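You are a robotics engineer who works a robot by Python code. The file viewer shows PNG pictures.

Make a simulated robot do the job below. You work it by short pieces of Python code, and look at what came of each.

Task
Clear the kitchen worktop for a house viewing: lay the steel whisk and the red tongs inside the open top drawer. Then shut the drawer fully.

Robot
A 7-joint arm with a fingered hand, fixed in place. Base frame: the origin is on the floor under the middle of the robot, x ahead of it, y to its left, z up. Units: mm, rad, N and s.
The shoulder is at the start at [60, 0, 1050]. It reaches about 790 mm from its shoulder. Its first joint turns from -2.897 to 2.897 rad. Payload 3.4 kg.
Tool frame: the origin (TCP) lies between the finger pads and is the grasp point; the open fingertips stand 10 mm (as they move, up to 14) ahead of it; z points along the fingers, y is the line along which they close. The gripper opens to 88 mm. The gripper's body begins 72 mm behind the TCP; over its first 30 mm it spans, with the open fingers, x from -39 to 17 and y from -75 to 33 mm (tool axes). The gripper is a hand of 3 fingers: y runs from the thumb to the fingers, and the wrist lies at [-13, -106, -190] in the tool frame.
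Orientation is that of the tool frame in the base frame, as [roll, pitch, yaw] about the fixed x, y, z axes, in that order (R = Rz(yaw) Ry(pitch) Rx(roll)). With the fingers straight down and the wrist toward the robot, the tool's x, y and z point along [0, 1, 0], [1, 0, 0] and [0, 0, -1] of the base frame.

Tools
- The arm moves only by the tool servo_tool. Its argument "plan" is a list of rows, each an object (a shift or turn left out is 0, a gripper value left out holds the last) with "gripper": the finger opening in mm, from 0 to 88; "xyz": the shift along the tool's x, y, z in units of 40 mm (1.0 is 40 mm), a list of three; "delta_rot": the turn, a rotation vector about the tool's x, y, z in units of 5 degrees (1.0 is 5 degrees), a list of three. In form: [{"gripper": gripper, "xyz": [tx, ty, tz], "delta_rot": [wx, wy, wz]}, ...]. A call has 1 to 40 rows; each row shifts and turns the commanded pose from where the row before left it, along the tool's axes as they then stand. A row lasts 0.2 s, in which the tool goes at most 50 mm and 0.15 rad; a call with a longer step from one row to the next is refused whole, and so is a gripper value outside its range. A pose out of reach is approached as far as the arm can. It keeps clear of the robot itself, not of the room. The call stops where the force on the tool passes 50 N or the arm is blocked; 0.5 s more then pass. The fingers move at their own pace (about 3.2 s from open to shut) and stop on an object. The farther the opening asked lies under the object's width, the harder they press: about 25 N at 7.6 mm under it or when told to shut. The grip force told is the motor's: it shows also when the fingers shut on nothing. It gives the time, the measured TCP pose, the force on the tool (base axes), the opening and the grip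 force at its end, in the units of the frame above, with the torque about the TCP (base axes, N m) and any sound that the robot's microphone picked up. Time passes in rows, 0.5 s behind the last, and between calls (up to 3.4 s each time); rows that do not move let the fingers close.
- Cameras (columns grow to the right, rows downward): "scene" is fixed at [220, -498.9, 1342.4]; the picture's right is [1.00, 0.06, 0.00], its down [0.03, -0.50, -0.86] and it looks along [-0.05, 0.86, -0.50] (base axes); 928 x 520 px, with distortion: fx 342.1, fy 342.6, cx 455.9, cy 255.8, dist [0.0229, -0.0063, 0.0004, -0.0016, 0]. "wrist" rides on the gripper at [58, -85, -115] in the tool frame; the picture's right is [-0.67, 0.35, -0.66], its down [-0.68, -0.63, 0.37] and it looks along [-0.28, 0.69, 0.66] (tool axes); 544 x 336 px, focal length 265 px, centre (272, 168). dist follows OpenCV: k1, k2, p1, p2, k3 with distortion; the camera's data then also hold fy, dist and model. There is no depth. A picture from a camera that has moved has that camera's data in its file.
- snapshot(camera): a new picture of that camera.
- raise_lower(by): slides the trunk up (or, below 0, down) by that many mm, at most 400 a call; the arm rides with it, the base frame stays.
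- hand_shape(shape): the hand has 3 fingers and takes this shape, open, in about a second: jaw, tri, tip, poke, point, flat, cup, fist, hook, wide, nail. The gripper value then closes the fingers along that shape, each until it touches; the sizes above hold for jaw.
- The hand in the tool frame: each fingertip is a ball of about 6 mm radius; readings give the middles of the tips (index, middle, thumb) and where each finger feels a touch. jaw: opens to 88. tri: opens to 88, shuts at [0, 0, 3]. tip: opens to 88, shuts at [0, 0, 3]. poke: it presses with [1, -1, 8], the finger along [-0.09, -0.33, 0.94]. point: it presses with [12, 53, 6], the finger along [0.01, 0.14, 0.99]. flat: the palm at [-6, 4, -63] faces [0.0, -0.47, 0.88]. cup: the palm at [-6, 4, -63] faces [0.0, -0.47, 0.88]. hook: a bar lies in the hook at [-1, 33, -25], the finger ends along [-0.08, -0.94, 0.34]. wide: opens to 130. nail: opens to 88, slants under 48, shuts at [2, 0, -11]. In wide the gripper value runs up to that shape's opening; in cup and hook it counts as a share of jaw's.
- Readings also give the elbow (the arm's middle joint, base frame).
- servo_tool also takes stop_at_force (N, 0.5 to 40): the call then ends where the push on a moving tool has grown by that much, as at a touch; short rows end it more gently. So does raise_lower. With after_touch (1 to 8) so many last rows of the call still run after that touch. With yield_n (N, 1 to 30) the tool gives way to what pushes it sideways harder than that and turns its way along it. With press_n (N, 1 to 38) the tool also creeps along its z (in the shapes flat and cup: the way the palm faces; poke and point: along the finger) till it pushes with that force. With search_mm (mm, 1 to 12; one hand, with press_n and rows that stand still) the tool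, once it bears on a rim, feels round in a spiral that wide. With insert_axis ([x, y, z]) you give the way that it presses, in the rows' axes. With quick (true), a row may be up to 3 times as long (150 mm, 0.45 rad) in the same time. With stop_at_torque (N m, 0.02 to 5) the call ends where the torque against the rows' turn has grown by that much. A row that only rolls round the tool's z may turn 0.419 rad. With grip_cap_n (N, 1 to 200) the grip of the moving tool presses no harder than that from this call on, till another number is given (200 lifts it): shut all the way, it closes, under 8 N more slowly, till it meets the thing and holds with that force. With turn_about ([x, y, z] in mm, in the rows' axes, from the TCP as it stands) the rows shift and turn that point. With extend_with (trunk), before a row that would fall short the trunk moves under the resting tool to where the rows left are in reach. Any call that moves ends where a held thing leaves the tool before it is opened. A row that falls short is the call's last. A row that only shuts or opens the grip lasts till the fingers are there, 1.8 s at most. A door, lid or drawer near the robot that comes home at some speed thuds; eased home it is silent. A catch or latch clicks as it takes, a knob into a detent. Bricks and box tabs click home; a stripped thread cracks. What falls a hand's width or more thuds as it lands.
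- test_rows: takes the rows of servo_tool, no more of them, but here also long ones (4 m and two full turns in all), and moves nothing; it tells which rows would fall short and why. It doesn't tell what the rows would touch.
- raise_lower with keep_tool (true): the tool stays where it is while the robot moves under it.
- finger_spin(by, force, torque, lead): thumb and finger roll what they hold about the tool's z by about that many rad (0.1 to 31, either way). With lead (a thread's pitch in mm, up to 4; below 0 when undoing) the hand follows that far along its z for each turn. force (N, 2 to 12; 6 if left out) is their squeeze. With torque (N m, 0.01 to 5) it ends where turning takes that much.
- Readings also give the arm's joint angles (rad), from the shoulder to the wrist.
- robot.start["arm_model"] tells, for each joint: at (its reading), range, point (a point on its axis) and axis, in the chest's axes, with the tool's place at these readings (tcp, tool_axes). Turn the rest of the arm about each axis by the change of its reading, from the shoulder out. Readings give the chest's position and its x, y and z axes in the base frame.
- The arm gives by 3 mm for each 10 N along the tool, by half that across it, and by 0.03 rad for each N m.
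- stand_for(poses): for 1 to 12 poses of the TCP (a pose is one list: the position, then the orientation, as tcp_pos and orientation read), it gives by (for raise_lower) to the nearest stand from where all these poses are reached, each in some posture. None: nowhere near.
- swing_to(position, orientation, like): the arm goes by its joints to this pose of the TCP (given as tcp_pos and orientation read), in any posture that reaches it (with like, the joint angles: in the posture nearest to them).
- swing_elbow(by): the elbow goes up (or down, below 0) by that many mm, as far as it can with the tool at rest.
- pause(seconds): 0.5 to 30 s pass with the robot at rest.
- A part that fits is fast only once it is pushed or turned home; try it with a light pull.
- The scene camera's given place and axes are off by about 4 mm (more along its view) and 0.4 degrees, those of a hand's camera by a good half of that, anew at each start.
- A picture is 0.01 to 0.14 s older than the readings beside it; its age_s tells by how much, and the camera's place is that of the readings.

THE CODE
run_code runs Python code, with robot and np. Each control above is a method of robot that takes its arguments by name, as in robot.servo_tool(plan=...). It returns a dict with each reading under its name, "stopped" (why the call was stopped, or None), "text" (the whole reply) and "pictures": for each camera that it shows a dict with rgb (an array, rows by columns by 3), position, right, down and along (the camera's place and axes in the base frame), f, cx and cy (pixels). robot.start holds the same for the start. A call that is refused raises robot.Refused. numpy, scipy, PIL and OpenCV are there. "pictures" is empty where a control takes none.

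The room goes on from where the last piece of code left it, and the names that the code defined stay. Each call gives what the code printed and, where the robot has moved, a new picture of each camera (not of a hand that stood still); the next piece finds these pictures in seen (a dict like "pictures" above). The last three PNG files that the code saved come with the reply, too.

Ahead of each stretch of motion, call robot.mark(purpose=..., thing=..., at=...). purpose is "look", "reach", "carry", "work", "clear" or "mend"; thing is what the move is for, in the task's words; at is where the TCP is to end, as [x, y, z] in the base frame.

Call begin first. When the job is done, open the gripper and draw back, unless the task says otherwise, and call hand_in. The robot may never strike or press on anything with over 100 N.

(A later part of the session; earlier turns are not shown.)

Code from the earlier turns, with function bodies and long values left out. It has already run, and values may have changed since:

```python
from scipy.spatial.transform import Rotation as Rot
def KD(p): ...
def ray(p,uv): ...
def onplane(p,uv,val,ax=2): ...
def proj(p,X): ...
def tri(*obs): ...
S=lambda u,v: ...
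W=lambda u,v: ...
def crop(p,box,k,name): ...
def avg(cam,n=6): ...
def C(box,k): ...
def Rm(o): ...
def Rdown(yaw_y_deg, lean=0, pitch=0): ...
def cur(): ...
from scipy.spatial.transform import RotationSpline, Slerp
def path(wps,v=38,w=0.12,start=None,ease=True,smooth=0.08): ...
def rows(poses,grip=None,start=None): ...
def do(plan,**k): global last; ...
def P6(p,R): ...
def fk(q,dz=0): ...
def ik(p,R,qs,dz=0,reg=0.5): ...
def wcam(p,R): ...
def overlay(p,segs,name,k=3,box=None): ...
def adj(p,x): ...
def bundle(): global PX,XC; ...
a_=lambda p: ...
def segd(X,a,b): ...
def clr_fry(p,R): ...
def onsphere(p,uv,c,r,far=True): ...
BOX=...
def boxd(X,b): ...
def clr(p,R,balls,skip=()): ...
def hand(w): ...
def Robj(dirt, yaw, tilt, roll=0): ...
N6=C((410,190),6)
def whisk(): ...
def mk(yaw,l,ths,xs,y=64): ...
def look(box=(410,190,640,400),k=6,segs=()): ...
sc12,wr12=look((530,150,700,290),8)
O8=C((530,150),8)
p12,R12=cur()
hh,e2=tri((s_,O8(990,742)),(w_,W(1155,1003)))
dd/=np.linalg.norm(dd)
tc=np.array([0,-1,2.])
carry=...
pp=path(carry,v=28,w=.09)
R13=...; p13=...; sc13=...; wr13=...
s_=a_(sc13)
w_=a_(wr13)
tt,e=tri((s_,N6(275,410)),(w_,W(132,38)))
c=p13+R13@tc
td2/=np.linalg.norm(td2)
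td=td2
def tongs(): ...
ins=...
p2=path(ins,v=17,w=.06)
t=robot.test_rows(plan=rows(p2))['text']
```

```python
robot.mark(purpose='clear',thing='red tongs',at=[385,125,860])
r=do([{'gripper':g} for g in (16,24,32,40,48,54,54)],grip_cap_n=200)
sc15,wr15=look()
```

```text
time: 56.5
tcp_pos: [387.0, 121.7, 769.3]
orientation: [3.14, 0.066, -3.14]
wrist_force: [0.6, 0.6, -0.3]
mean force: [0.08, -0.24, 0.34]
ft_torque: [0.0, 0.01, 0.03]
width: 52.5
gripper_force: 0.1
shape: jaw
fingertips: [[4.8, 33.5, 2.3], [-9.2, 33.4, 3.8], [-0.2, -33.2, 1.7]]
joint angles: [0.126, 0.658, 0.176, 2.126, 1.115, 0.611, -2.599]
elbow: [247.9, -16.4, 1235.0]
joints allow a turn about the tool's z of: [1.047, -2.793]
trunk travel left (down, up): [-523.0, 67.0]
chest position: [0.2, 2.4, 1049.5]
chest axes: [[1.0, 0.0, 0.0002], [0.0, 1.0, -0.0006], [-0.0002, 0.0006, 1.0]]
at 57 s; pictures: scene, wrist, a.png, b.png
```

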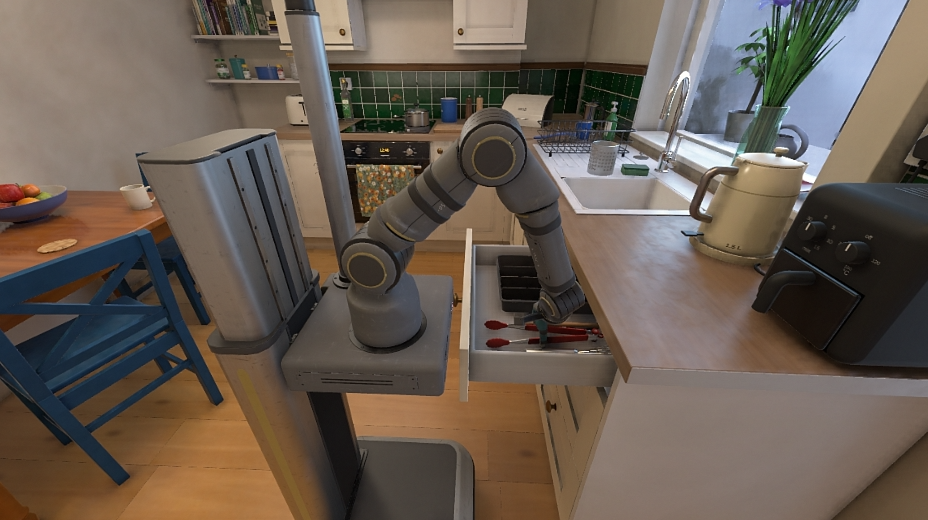

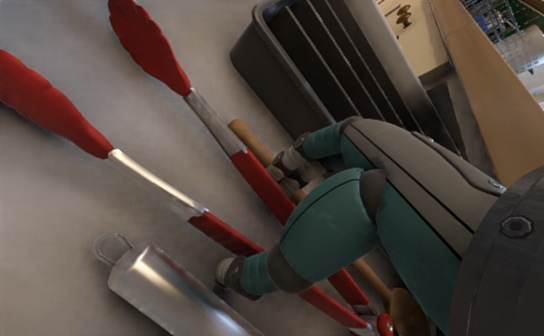

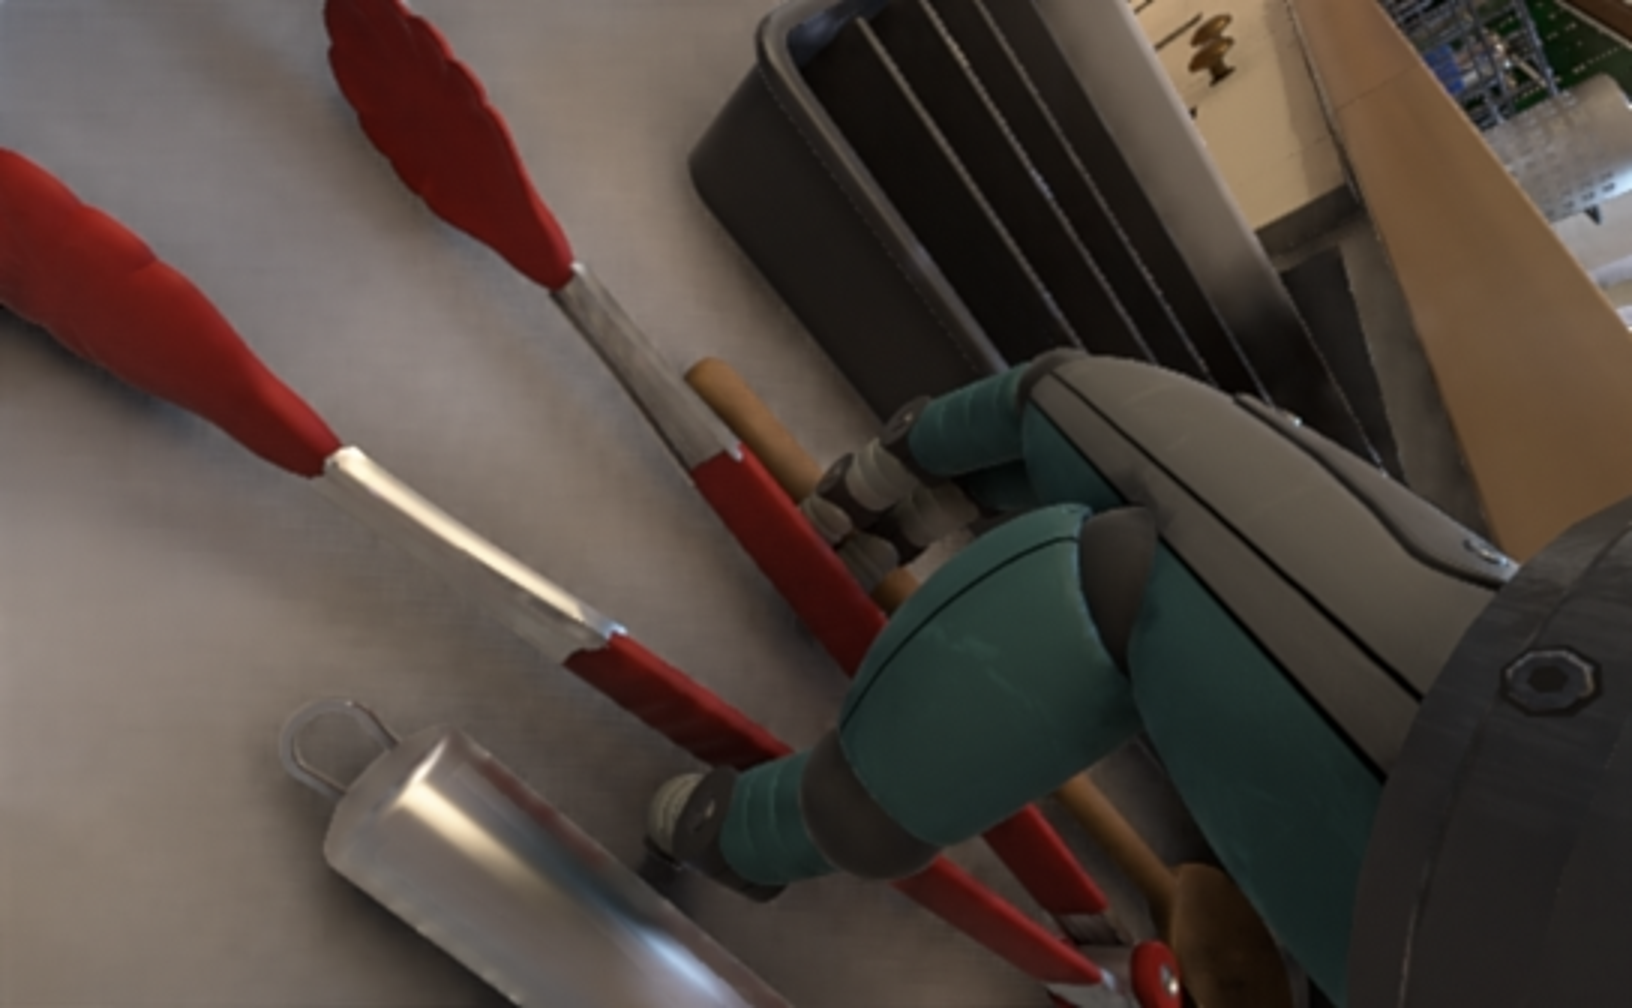

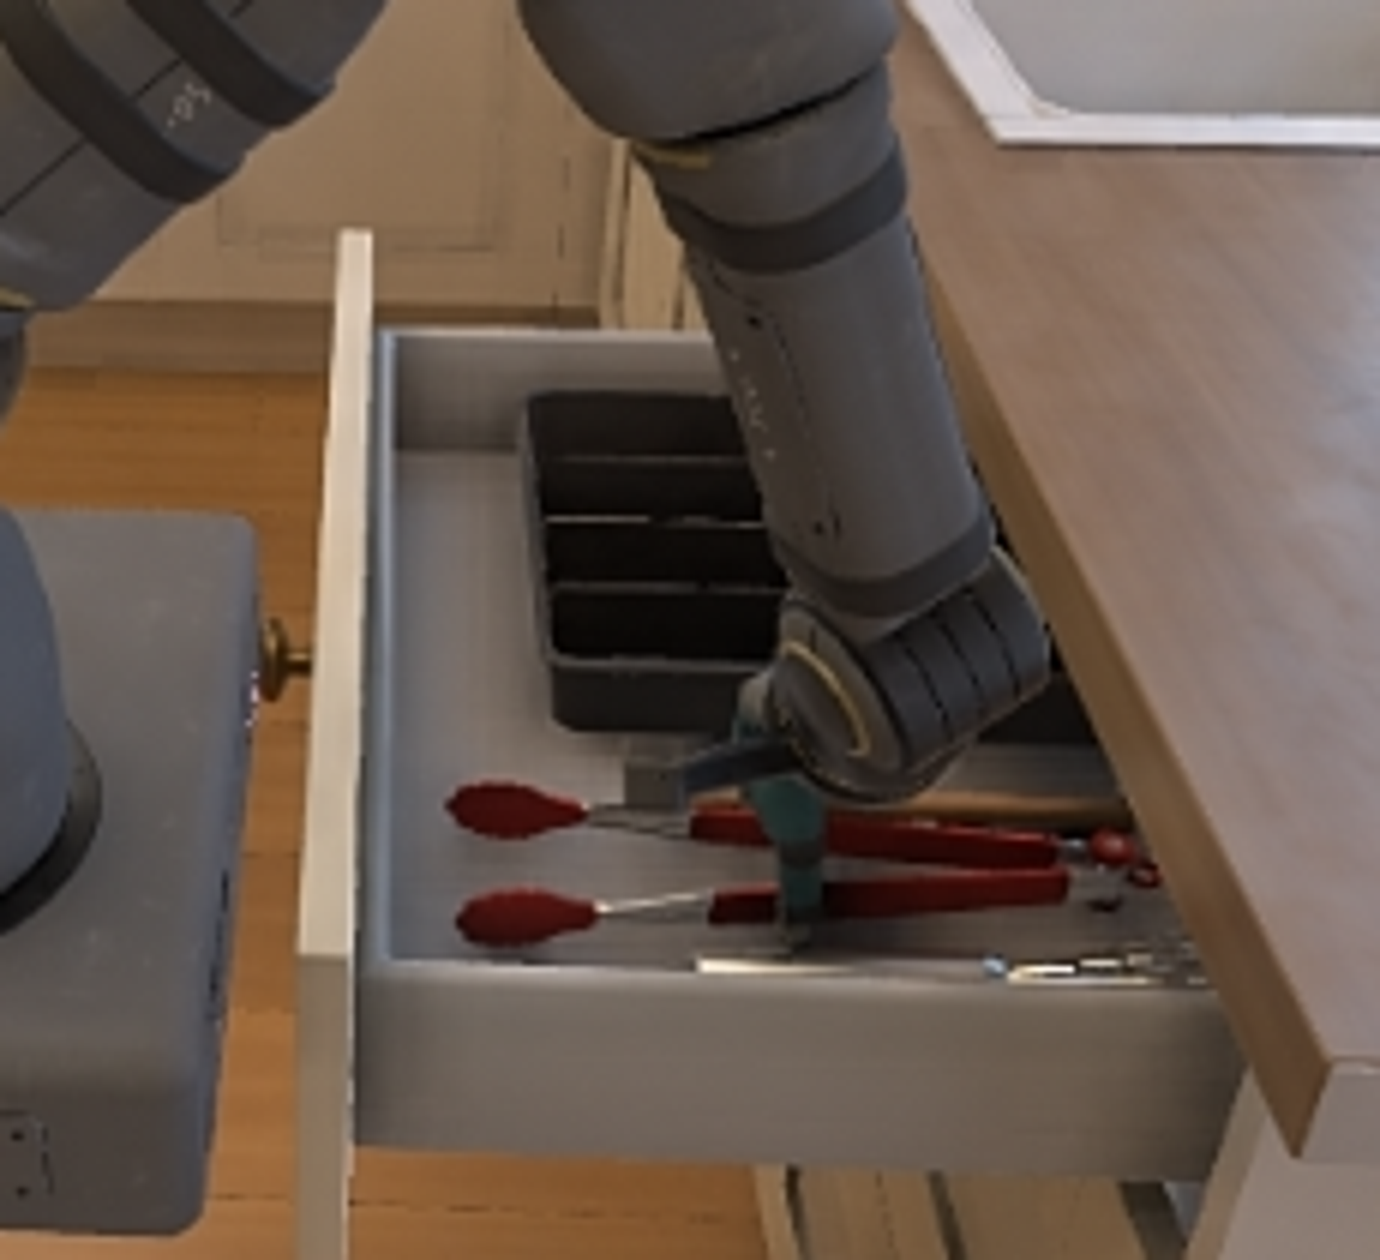

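```python
print('knob',onplane(a_(sc15),N6(272,660),232.5,1),onplane(a_(sc15),N6(312,660),201,0))
BOX['knob']=((170,211,765),(201,255,810)); BOX['tongs']=((250,80,752),(545,165,786))
p15,R15=cur()
def Rpush(yaw,tilt,az=0):
    ax=np.array([np.sin(np.radians(az)),-np.cos(np.radians(az)),0])
    return Rot.from_rotvec(ax*np.radians(tilt)).as_matrix()@Rdown(yaw)
def lead(R,w=2):
    h=hand(w); v=[(round(float((R@np.array(c))[0]+r),1),i) for i,(c,r) in enumerate(h)]; return sorted(v)[::-1][:3]
def mkpush(y,R,z=800):
    sl=Slerp([0,1],Rot.from_matrix([R15,R])); f=lambda t:sl(t).as_matrix()
    a=path([((384,124,850),R15)],v=30)
    b=path([((350,190,925),f(.15)),((250,y-30,955),f(.55)),((160,y,915),f(.9)),((158,y,840),R),((176,y,z),R)],v=36,w=.12,start=a[-1])
    return a,b,[(np.array([x,y,z]),R) for x in (300.,400,497)]
for y in (320,360,400):
  for yaw,tilt,az in [(90,45,0),(75,50,-15),(60,50,-20),(30,55,-20),(0,60,-20),(0,45,0),(-30,50,-20)]:
    R=Rpush(yaw,tilt,az); a,b,c=mkpush(y,R)
    print(y,yaw,tilt,az,len(b),lead(R),min(clr(p,Q,hand(20)) for p,Q in b),robot.test_rows(plan=rows(a+b+c))['text'].split('\n')[0][:150])
```

```text
knob [177.968 232.5   778.748] [201.     83.813 893.506]
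320 90 45 0 16 [(14.5, 6), (10.9, 7), (8.4, 11)] (10.5, 'front', 6) would fall short: row 14, 15, 16, 17, 18, 19, 20, 21, 22 (row 14: joint 4 at its end (1 is at the shoulder); short by 22.0 mm and 0.052 rad; another p
320 75 50 -15 16 [(16.1, 7), (15.7, 6), (7.7, 0)] (6.9, 'front', 6) would fall short: row 18, 19, 20, 21, 22, 23, 24 (row 18: the arm would meet the robot's body; short by 36.0 mm and 0.052 rad; another posture of the 
320 60 50 -20 16 [(19.8, 7), (16.3, 6), (11.3, 8)] (2.2, 'front', 7) would fall short: row 17, 18, 19, 20, 21, 22, 23, 24 (row 17: the arm would meet the robot's body; short by 17.0 mm and 0.052 rad; another posture of 
320 30 55 -20 17 [(19.7, 7), (14.6, 6), (12.2, 8)] (1.2, 'front', 7) would fall short: row 11, 12, 13, 14, 15, 16, 17, 18, 19, 20, 21, 22, 23, 24, 25 (row 11: joint 4 at its end (1 is at the shoulder); short by 16.0 mm 
320 0 60 -20 20 [(14.2, 7), (13.3, 0), (12.1, 1)] (6.7, 'front', 0) would fall short: row 11, 12, 13, 14, 15, 16, 17, 18, 19, 20, 21, 22, 23, 24, 25, 26, 27, 28 (row 11: joint 4 at its end (1 is at the shoulder); short
320 0 45 0 19 [(20.3, 7), (15.4, 8), (14.7, 1)] (-0.1, 'front', 7) would fall short: row 11, 12, 13, 14, 15, 16, 17, 18, 19, 20, 21, 22, 23, 24, 25, 26, 27 (row 11: joint 4 at its end (1 is at the shoulder); short by 
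320 -30 50 -20 22 [(14.2, 1), (13.9, 0), (10.9, 7)] (6.2, 'front', 0) would fall short: row 10, 11, 12, 13, 14, 15, 16, 17, 18, 19, 20, 21, 22, 23, 24, 25, 26, 27, 28, 29, 30 (row 10: joint 4 at its end (1 is at the shou
360 90 45 0 16 [(14.5, 6), (10.9, 7), (8.4, 11)] (10.5, 'front', 6) would fall short: row 18, 19, 20, 21, 22, 23, 24 (row 18: the arm would meet the robot's body; short by 6.0 mm and 0.0 rad; another posture of the arm
360 75 50 -15 16 [(16.1, 7), (15.7, 6), (7.7, 0)] (6.9, 'front', 6) would fall short: row 17, 18, 19, 20, 21, 22, 23, 24 (row 17: the arm would meet the robot's body; short by 8.0 mm and 0.017 rad; another posture of t
360 60 50 -20 16 [(19.8, 7), (16.3, 6), (11.3, 8)] (2.2, 'front', 7) would fall short: row 17, 18, 19, 20, 21, 22, 23, 24 (row 17: the arm would meet the robot's body; short by 23.0 mm and 0.07 rad; another posture of t
360 30 55 -20 18 [(19.7, 7), (14.6, 6), (12.2, 8)] (1.2, 'front', 7) would fall short: row 18 (row 18: the arm would meet the robot's body; short by 20.0 mm and 0.087 rad; another posture of the arm reaches the last pos
360 0 60 -20 20 [(14.2, 7), (13.3, 0), (12.1, 1)] (6.7, 'front', 0) would fall short: row 11, 12, 13, 14, 15, 16, 17, 18, 19, 20, 21, 22, 23, 24, 25, 26, 27, 28 (row 11: joint 4 at its end (1 is at the shoulder); short
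360 0 45 0 19 [(20.3, 7), (15.4, 8), (14.7, 1)] (-0.1, 'front', 7) would fall short: row 11, 12, 13, 14, 15, 16, 17, 18, 19, 20, 21, 22, 23, 24, 25, 26, 27 (row 11: joint 4 at its end (1 is at the shoulder); short by 
360 -30 50 -20 22 [(14.2, 1), (13.9, 0), (10.9, 7)] (6.2, 'front', 0) would fall short: row 10, 11, 12, 13, 14, 15, 16, 17, 18, 19, 20, 21, 22, 23, 24, 25, 26, 27, 28, 29, 30 (row 10: joint 4 at its end (1 is at the shou
400 90 45 0 17 [(14.5, 6), (10.9, 7), (8.4, 11)] (10.5, 'front', 6) every row is in reach
400 75 50 -15 17 [(16.1, 7), (15.7, 6), (7.7, 0)] (6.9, 'front', 6) every row is in reach
400 60 50 -20 17 [(19.8, 7), (16.3, 6), (11.3, 8)] (2.2, 'front', 7) every row is in reach
400 30 55 -20 18 [(19.7, 7), (14.6, 6), (12.2, 8)] (1.2, 'front', 7) would fall short: row 17 (row 17: the arm would meet the robot's body; short by 9.0 mm and 0.035 rad; another posture of the arm reaches the last pose
400 0 60 -20 20 [(14.2, 7), (13.3, 0), (12.1, 1)] (6.7, 'front', 0) would fall short: row 11, 12, 13, 14, 15, 16, 17, 18, 19, 20, 21, 22, 23, 24, 25, 26, 27, 28 (row 11: joint 4 at its end (1 is at the shoulder); short
400 0 45 0 19 [(20.3, 7), (15.4, 8), (14.7, 1)] (-0.1, 'front', 7) every row is in reach
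400 -30 50 -20 22 [(14.2, 1), (13.9, 0), (10.9, 7)] (6.2, 'front', 0) would fall short: row 11, 12, 13, 14, 15, 16, 17, 18, 19, 20, 21, 22, 23, 24, 25, 26, 27, 28, 29, 30 (row 11: joint 4 at its end (1 is at the shoulder
at 57 s; pictures: scene, wrist
```

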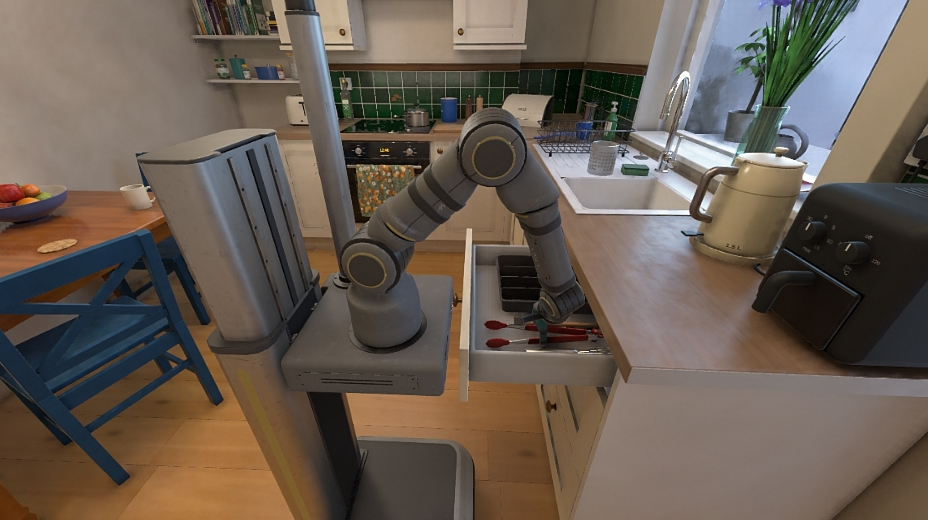

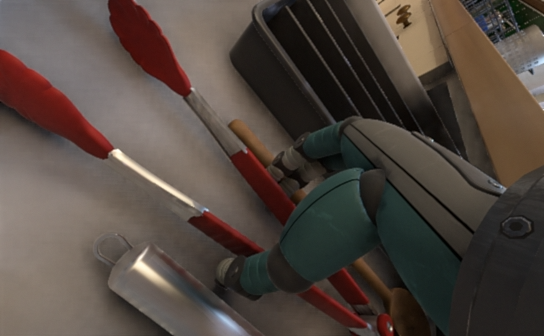

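```python
RP=Rpush(90,50,0); yP=405; zP=803
sl=Slerp([0,1],Rot.from_matrix([R15,RP])); f=lambda t:sl(t).as_matrix()
a=path([((385,125,850),R15)],v=30)
wb=[((350,195,915),f(.15)),((250,yP-35,940),f(.55)),((160,yP,905),f(.9)),((155,yP,845),RP),((174,yP,zP),RP)]
b=path(wb,v=36,w=.12,start=a[-1])
c=[(np.array([x,yP,zP]),RP) for x in (220.,260,300,350,400,450,497)]
t=robot.test_rows(plan=rows(a+b+c))['text']; print(t,lead(RP))
print([clr(p,Q,hand(10)) for p,Q in b]); print(clr(np.array([492,yP,zP]),RP,hand(2),skip=[k for k in BOX if k!='top']))
if t.startswith('every'):
    robot.mark(purpose='clear',thing='red tongs',at=[385,125,850])
    r=do(rows(a))
    if r['stopped'] is None and 'touch' not in r:
        robot.mark(purpose='reach',thing='top drawer',at=[174,yP,zP])
        r=do(rows(path(wb,v=36,w=.12),grip=0))
    sc16,wr16=look((380,170,640,410),5)
```

```text
would fall short: row 17, 19, 20, 21, 22 (row 17: the arm would meet the robot's body; short by 19.0 mm and 0.052 rad; another posture of the arm reaches the last pose; with extend_with the robot looks for a place from which the rows are in reach)
fingertips at the last pose, as now bent (base frame): [[495.0, 438.0, 797.0], [505.0, 438.0, 807.0], [498.0, 371.0, 801.0]] [(14.1, 6), (9.8, 7), (8.5, 11)]
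[(64.4, 'tongs', 0), (83.9, 'tongs', 0), (100.6, 'top', 7), (110.3, 'tray', 0), (116.8, 'tray', 0), (109.6, 'front', 1), (99.5, 'front', 0), (89.0, 'front', 0), (78.4, 'front', 0), (68.8, 'front', 0), (57.4, 'front', 0), (49.5, 'front', 0), (47.0, 'front', 11), (32.3, 'front', 6), (30.7, 'front', 6), (20.2, 'front', 6), (12.9, 'front', 6)]
(22.7, 'top', 10)
at 57 s; pictures: scene, wrist
```

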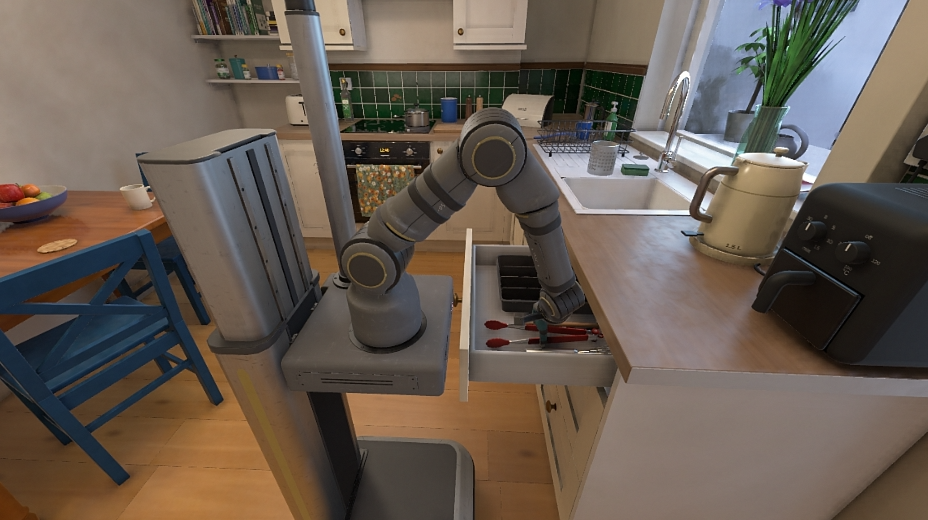

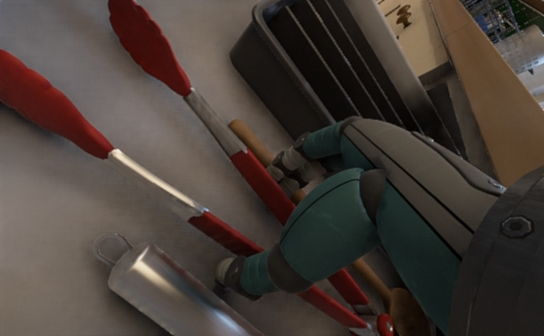

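```python
def plan_push(yP,tilt,zP=800,yaw=90,az=0):
    RP=Rpush(yaw,tilt,az); sl=Slerp([0,1],Rot.from_matrix([R15,RP])); f=lambda t:sl(t).as_matrix()
    wb=[((350,200,915),f(.15)),((250,yP-35,940),f(.55)),((165,yP,905),f(.9)),((160,yP,845),RP),((175,yP,zP),RP)]
    b=path(wb,v=36,w=.12,start=a[-1]); c=[(np.array([x,yP,zP]),RP) for x in (200.,230,260,300,350,400,450,497)]
    return RP,wb,b,c
for y,tl in [(405,42),(415,42),(425,42),(425,46),(435,46),(435,50),(415,46)]:
    RP,wb,b,c=plan_push(y,tl)
    print(y,tl,clr(np.array([492,y,800]),RP,hand(2),skip=[k for k in BOX if k!='top']),robot.test_rows(plan=rows(a+b+c))['text'].split('\n')[0][:140])
```

```text
405 42 (13.6, 'top', 17) every row is in reach
415 42 (13.6, 'top', 17) every row is in reach
425 42 (13.6, 'top', 17) every row is in reach
425 46 (19.6, 'top', 10) every row is in reach
435 46 (19.6, 'top', 10) every row is in reach
435 50 (24.2, 'top', 10) every row is in reach
415 46 (19.6, 'top', 10) every row is in reach
at 57 s; pictures: scene, wrist
```

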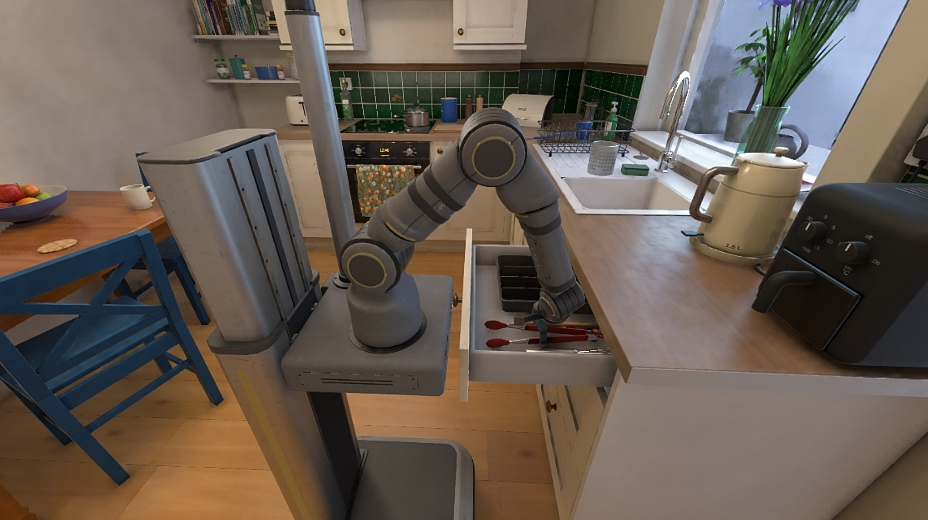

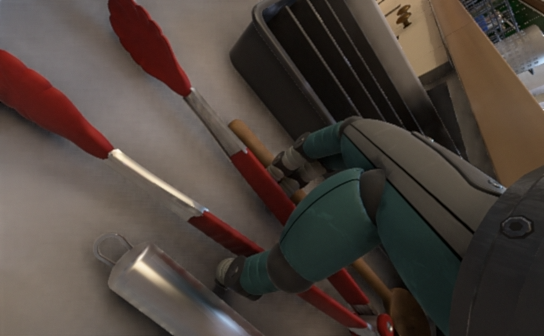

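```python
yP=425; zP=790
RP,wb,b,c=plan_push(yP,46,zP)
t=robot.test_rows(plan=rows(a+b+c))['text']; print(t,min(clr(p,Q,hand(10)) for p,Q in b))
if t.startswith('every'):
    robot.mark(purpose='clear',thing='red tongs',at=[385,125,850])
    r=do(rows(a))
    if r['stopped'] is None and not r.get('touch'):
        robot.mark(purpose='reach',thing='top drawer',at=[175,yP,zP])
        r=do(rows(path(wb,v=36,w=.12),grip=0))
    sc16,wr16=look((380,170,640,410),5)
```

```text
every row is in reach
fingertips at the last pose, as now bent (base frame): [[495.0, 458.0, 783.0], [506.0, 458.0, 793.0], [498.0, 391.0, 788.0]] (11.6, 'front', 6)
time: 58.0
tcp_pos: [385.3, 124.2, 850.6]
orientation: [3.14, 0.066, -3.14]
wrist_force: [0.1, 0.1, -0.7]
ft_torque: [-0.02, 0.02, -0.02]
width: 52.0
gripper_force: 0.0
shape: jaw
fingertips: [[4.8, 33.5, 2.3], [-9.5, 32.0, 3.2], [-0.2, -33.2, 1.7]]
joint angles: [0.08, 0.374, 0.143, 2.185, 0.963, 0.747, -2.328]
elbow: [187.2, -8.7, 1279.7]
joints allow a turn about the tool's z of: [0.873, -2.793]
trunk travel left (down, up): [-523.0, 67.0]
chest position: [0.1, 2.4, 1049.5]
chest axes: [[1.0, 0.0, 0.0003], [0.0, 1.0, -0.0006], [-0.0003, 0.0006, 1.0]]
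time: 64.3
tcp_pos: [173.6, 425.8, 787.4]
orientation: [-3.133, 0.805, -3.132]
wrist_force: [-0.5, 0.9, 0.1]
ft_torque: [0.02, 0.01, -0.03]
width: 0.0
gripper_force: 3.2
shape: jaw
fingertips: [[5.0, 0.2, 3.0], [-8.8, 1.2, 2.8], [-1.4, -7.3, 2.9]]
joint angles: [-1.452, 0.747, 0.159, 2.126, -2.189, 0.881, 1.745]
elbow: [77.1, 199.5, 1220.5]
joints allow a turn about the tool's z of: [2.094, -0.698]
trunk travel left (down, up): [-523.0, 67.0]
chest position: [-1.0, 0.5, 1050.2]
chest axes: [[1.0, 0.0, 0.0009], [0.0, 1.0, -0.0013], [-0.0009, 0.0013, 1.0]]
at 64 s; pictures: scene, wrist, a.png, b.png
```

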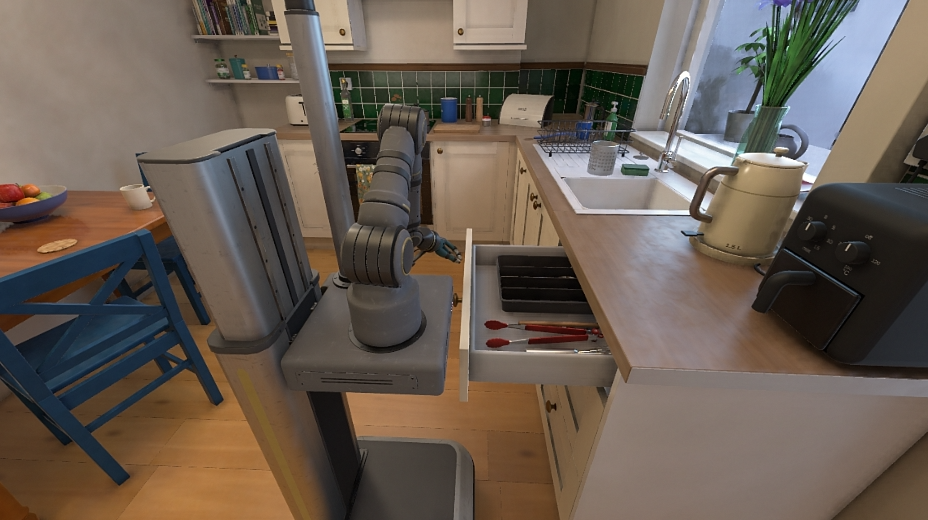

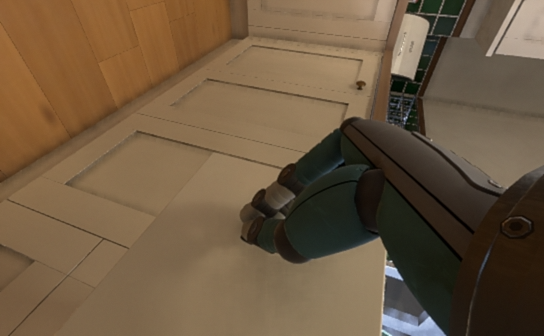

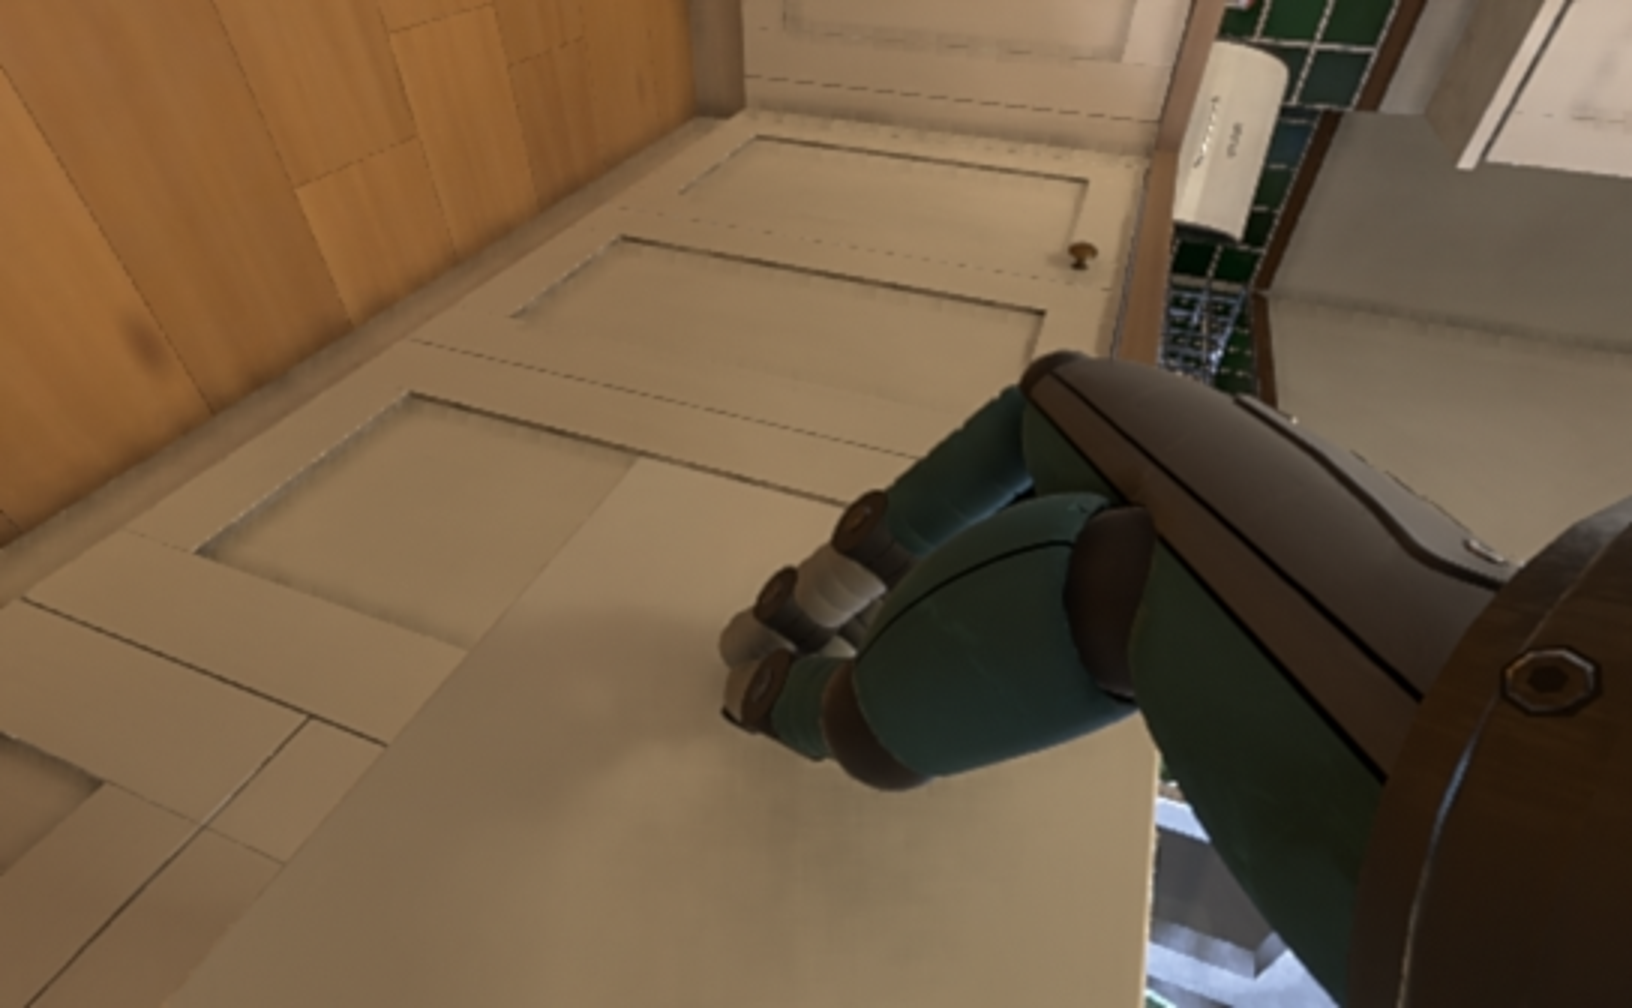

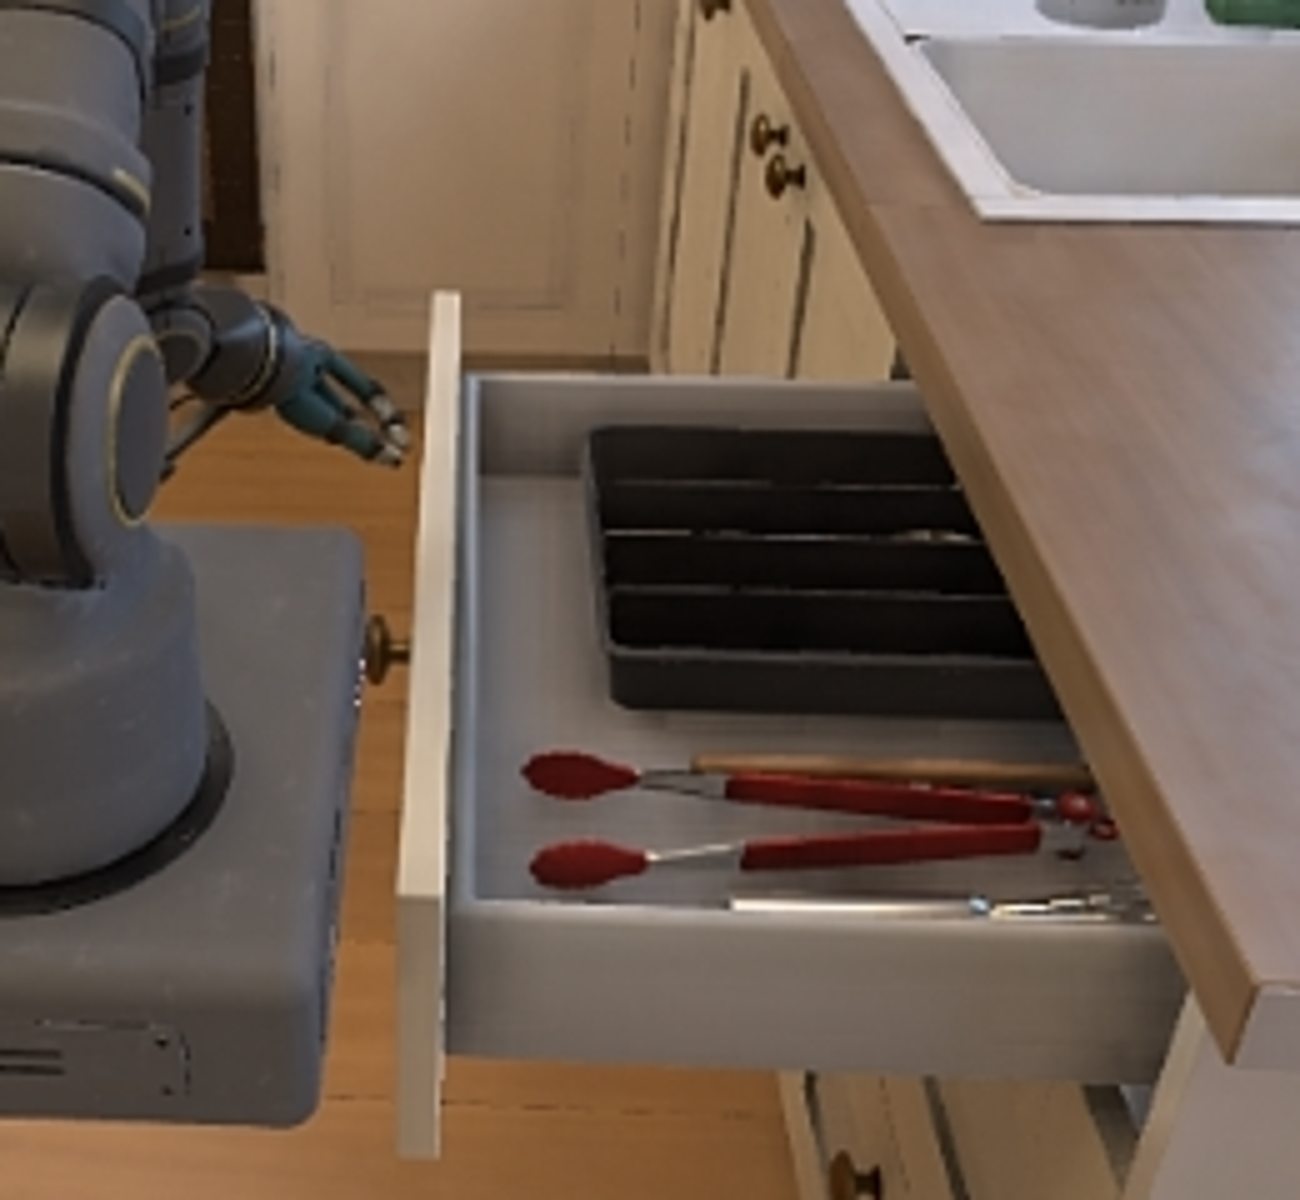

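```python
p16,R16=cur()
st=np.array([4,5,5,5,7,10,13]+[16]*13+[12,8,5.]); xs=p16[0]+np.cumsum(st)*(455-p16[0])/st.sum()
pp=[(np.array([x,p16[1],p16[2]]),R16) for x in xs]
t=robot.test_rows(plan=rows(pp+[(np.array([500,p16[1],p16[2]]),R16)]))['text']; print(t)
if t.startswith('every'):
    robot.mark(purpose='work',thing='top drawer',at=[490,426,787])
    r=do(rows(pp))
    sc17,wr17=look((420,150,660,440),4)
```

```text
every row is in reach
fingertips at the last pose, as now bent (base frame): [[499.0, 424.0, 783.0], [509.0, 425.0, 793.0], [503.0, 417.0, 788.0]]
time: 69.4
tcp_pos: [453.4, 425.2, 788.2]
orientation: [-3.133, 0.804, -3.129]
wrist_force: [-3.4, 0.7, -1.1]
ft_torque: [-0.01, 0.01, -0.02]
width: 0.0
gripper_force: 2.8
shape: jaw
fingertips: [[5.5, 0.2, 2.8], [-8.7, 0.6, 1.6], [-1.4, -7.3, 2.9]]
touch: [-, [-11.5, -1.7, 8.2], -]
joint angles: [-0.614, 0.953, 0.311, 1.688, -2.864, 0.482, 1.628]
elbow: [242.5, 144.1, 1175.3]
joints allow a turn about the tool's z of: [2.443, -1.745]
trunk travel left (down, up): [-523.0, 67.0]
chest position: [-0.6, 0.0, 1050.9]
chest axes: [[1.0, 0.0, 0.0006], [0.0, 1.0, -0.0014], [-0.0006, 0.0014, 1.0]]
at 69 s; pictures: scene, wrist, a.png, b.png
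```

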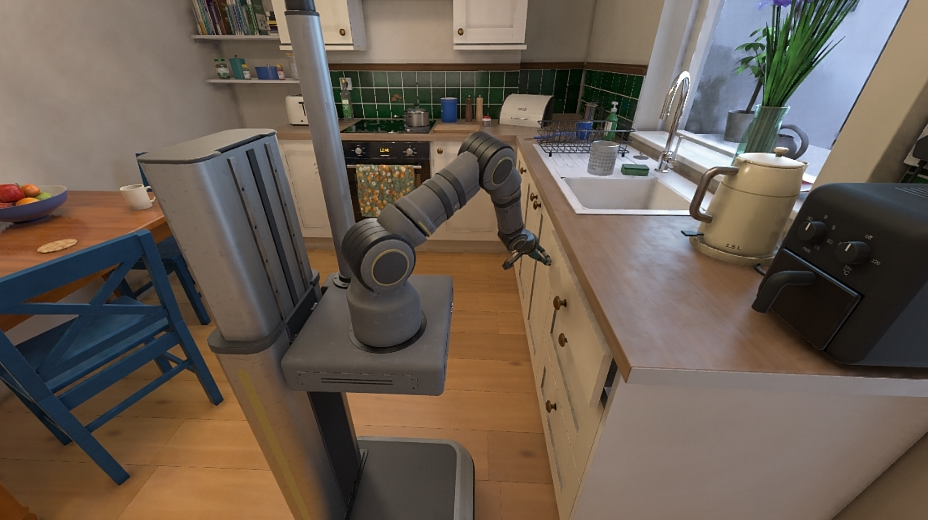

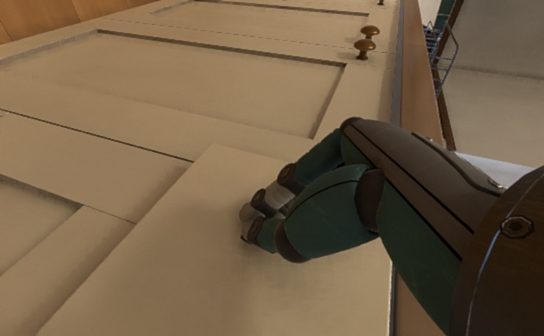

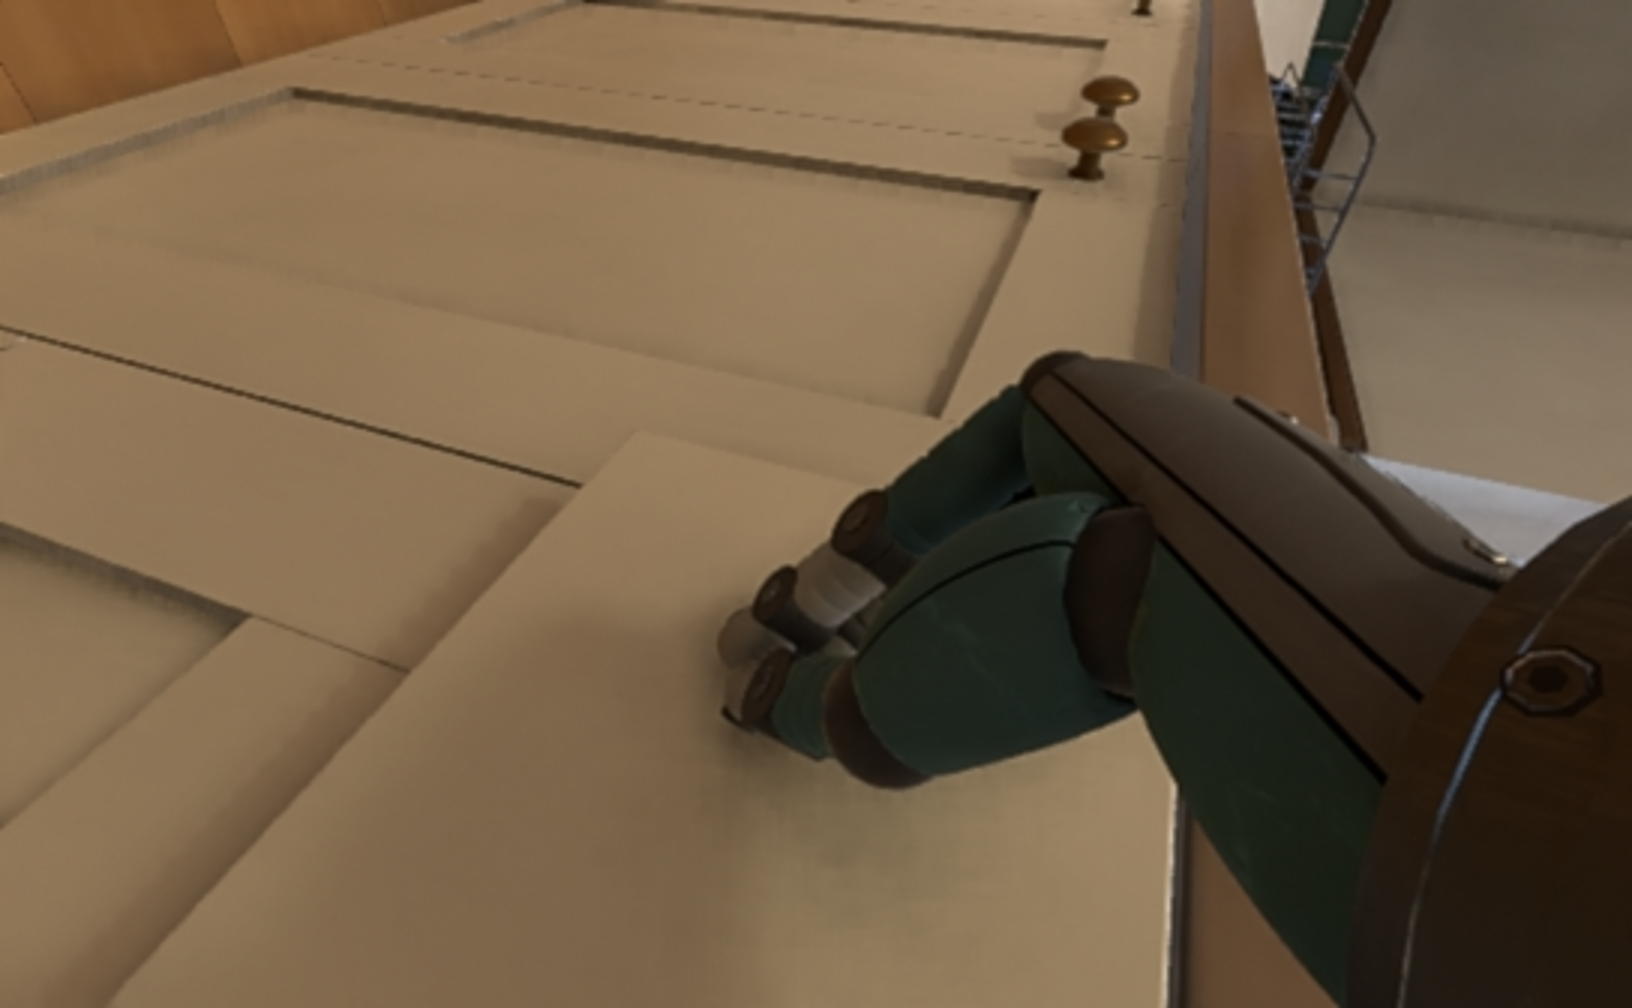

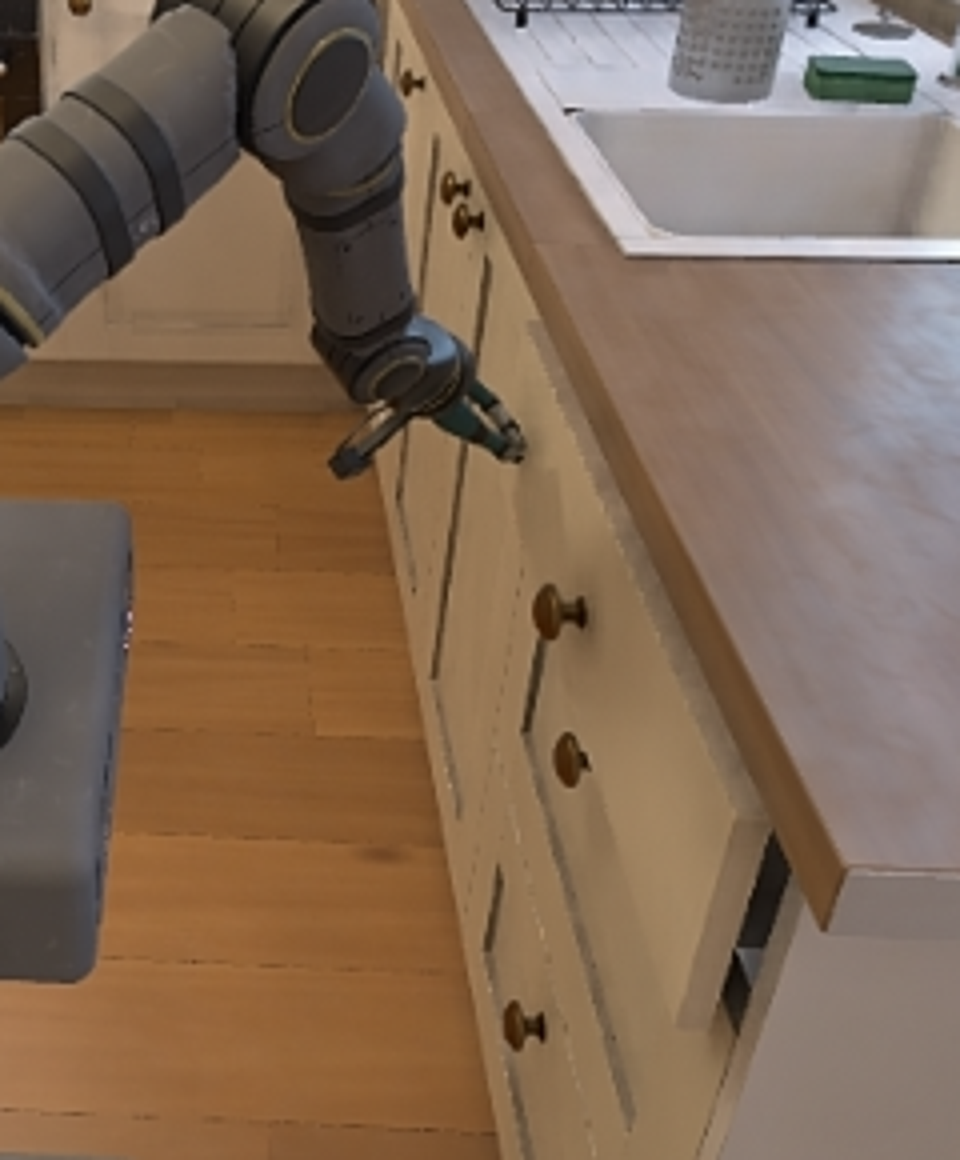

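```python
p17,R17=cur()
st=np.array([4.5]*6+[3,2,2,2,2,2,2,2]); pp=[(p17+[x,0,0],R17) for x in np.cumsum(st)]
t=robot.test_rows(plan=rows(pp))['text']; print(t)
if t.startswith('every'):
    r=do(rows(pp),stop_at_force=9)
    sc18,wr18=look((500,200,660,450),5)
```

```text
every row is in reach
fingertips at the last pose, as now bent (base frame): [[497.0, 424.0, 782.0], [507.0, 425.0, 794.0], [501.0, 417.0, 788.0]]
time: 72.2
tcp_pos: [485.3, 425.3, 787.4]
orientation: [-3.136, 0.804, -3.133]
wrist_force: [-2.8, 0.1, -0.4]
ft_torque: [-0.03, -0.02, -0.03]
width: 0.0
gripper_force: 3.2
shape: jaw
fingertips: [[4.8, 0.5, 3.2], [-9.2, 0.5, 2.2], [-1.4, -7.3, 2.9]]
touch: [-, [-11.1, -1.8, 8.4], -]
joint angles: [-0.504, 1.026, 0.4, 1.576, -2.859, 0.422, 1.501]
elbow: [262.1, 127.6, 1158.4]
joints allow a turn about the tool's z of: [2.269, -1.571]
trunk travel left (down, up): [-523.0, 67.0]
chest position: [-0.3, -0.1, 1050.8]
chest axes: [[1.0, -0.0003, 0.0004], [0.0003, 1.0, -0.0012], [-0.0004, 0.0012, 1.0]]
heard: click
stopped in row 11: the force on the tool changed by as much as was asked; the commanded pose now lies on the row's line, as far along as the tool got
at 72 s; pictures: scene, wrist, a.png, b.png
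```

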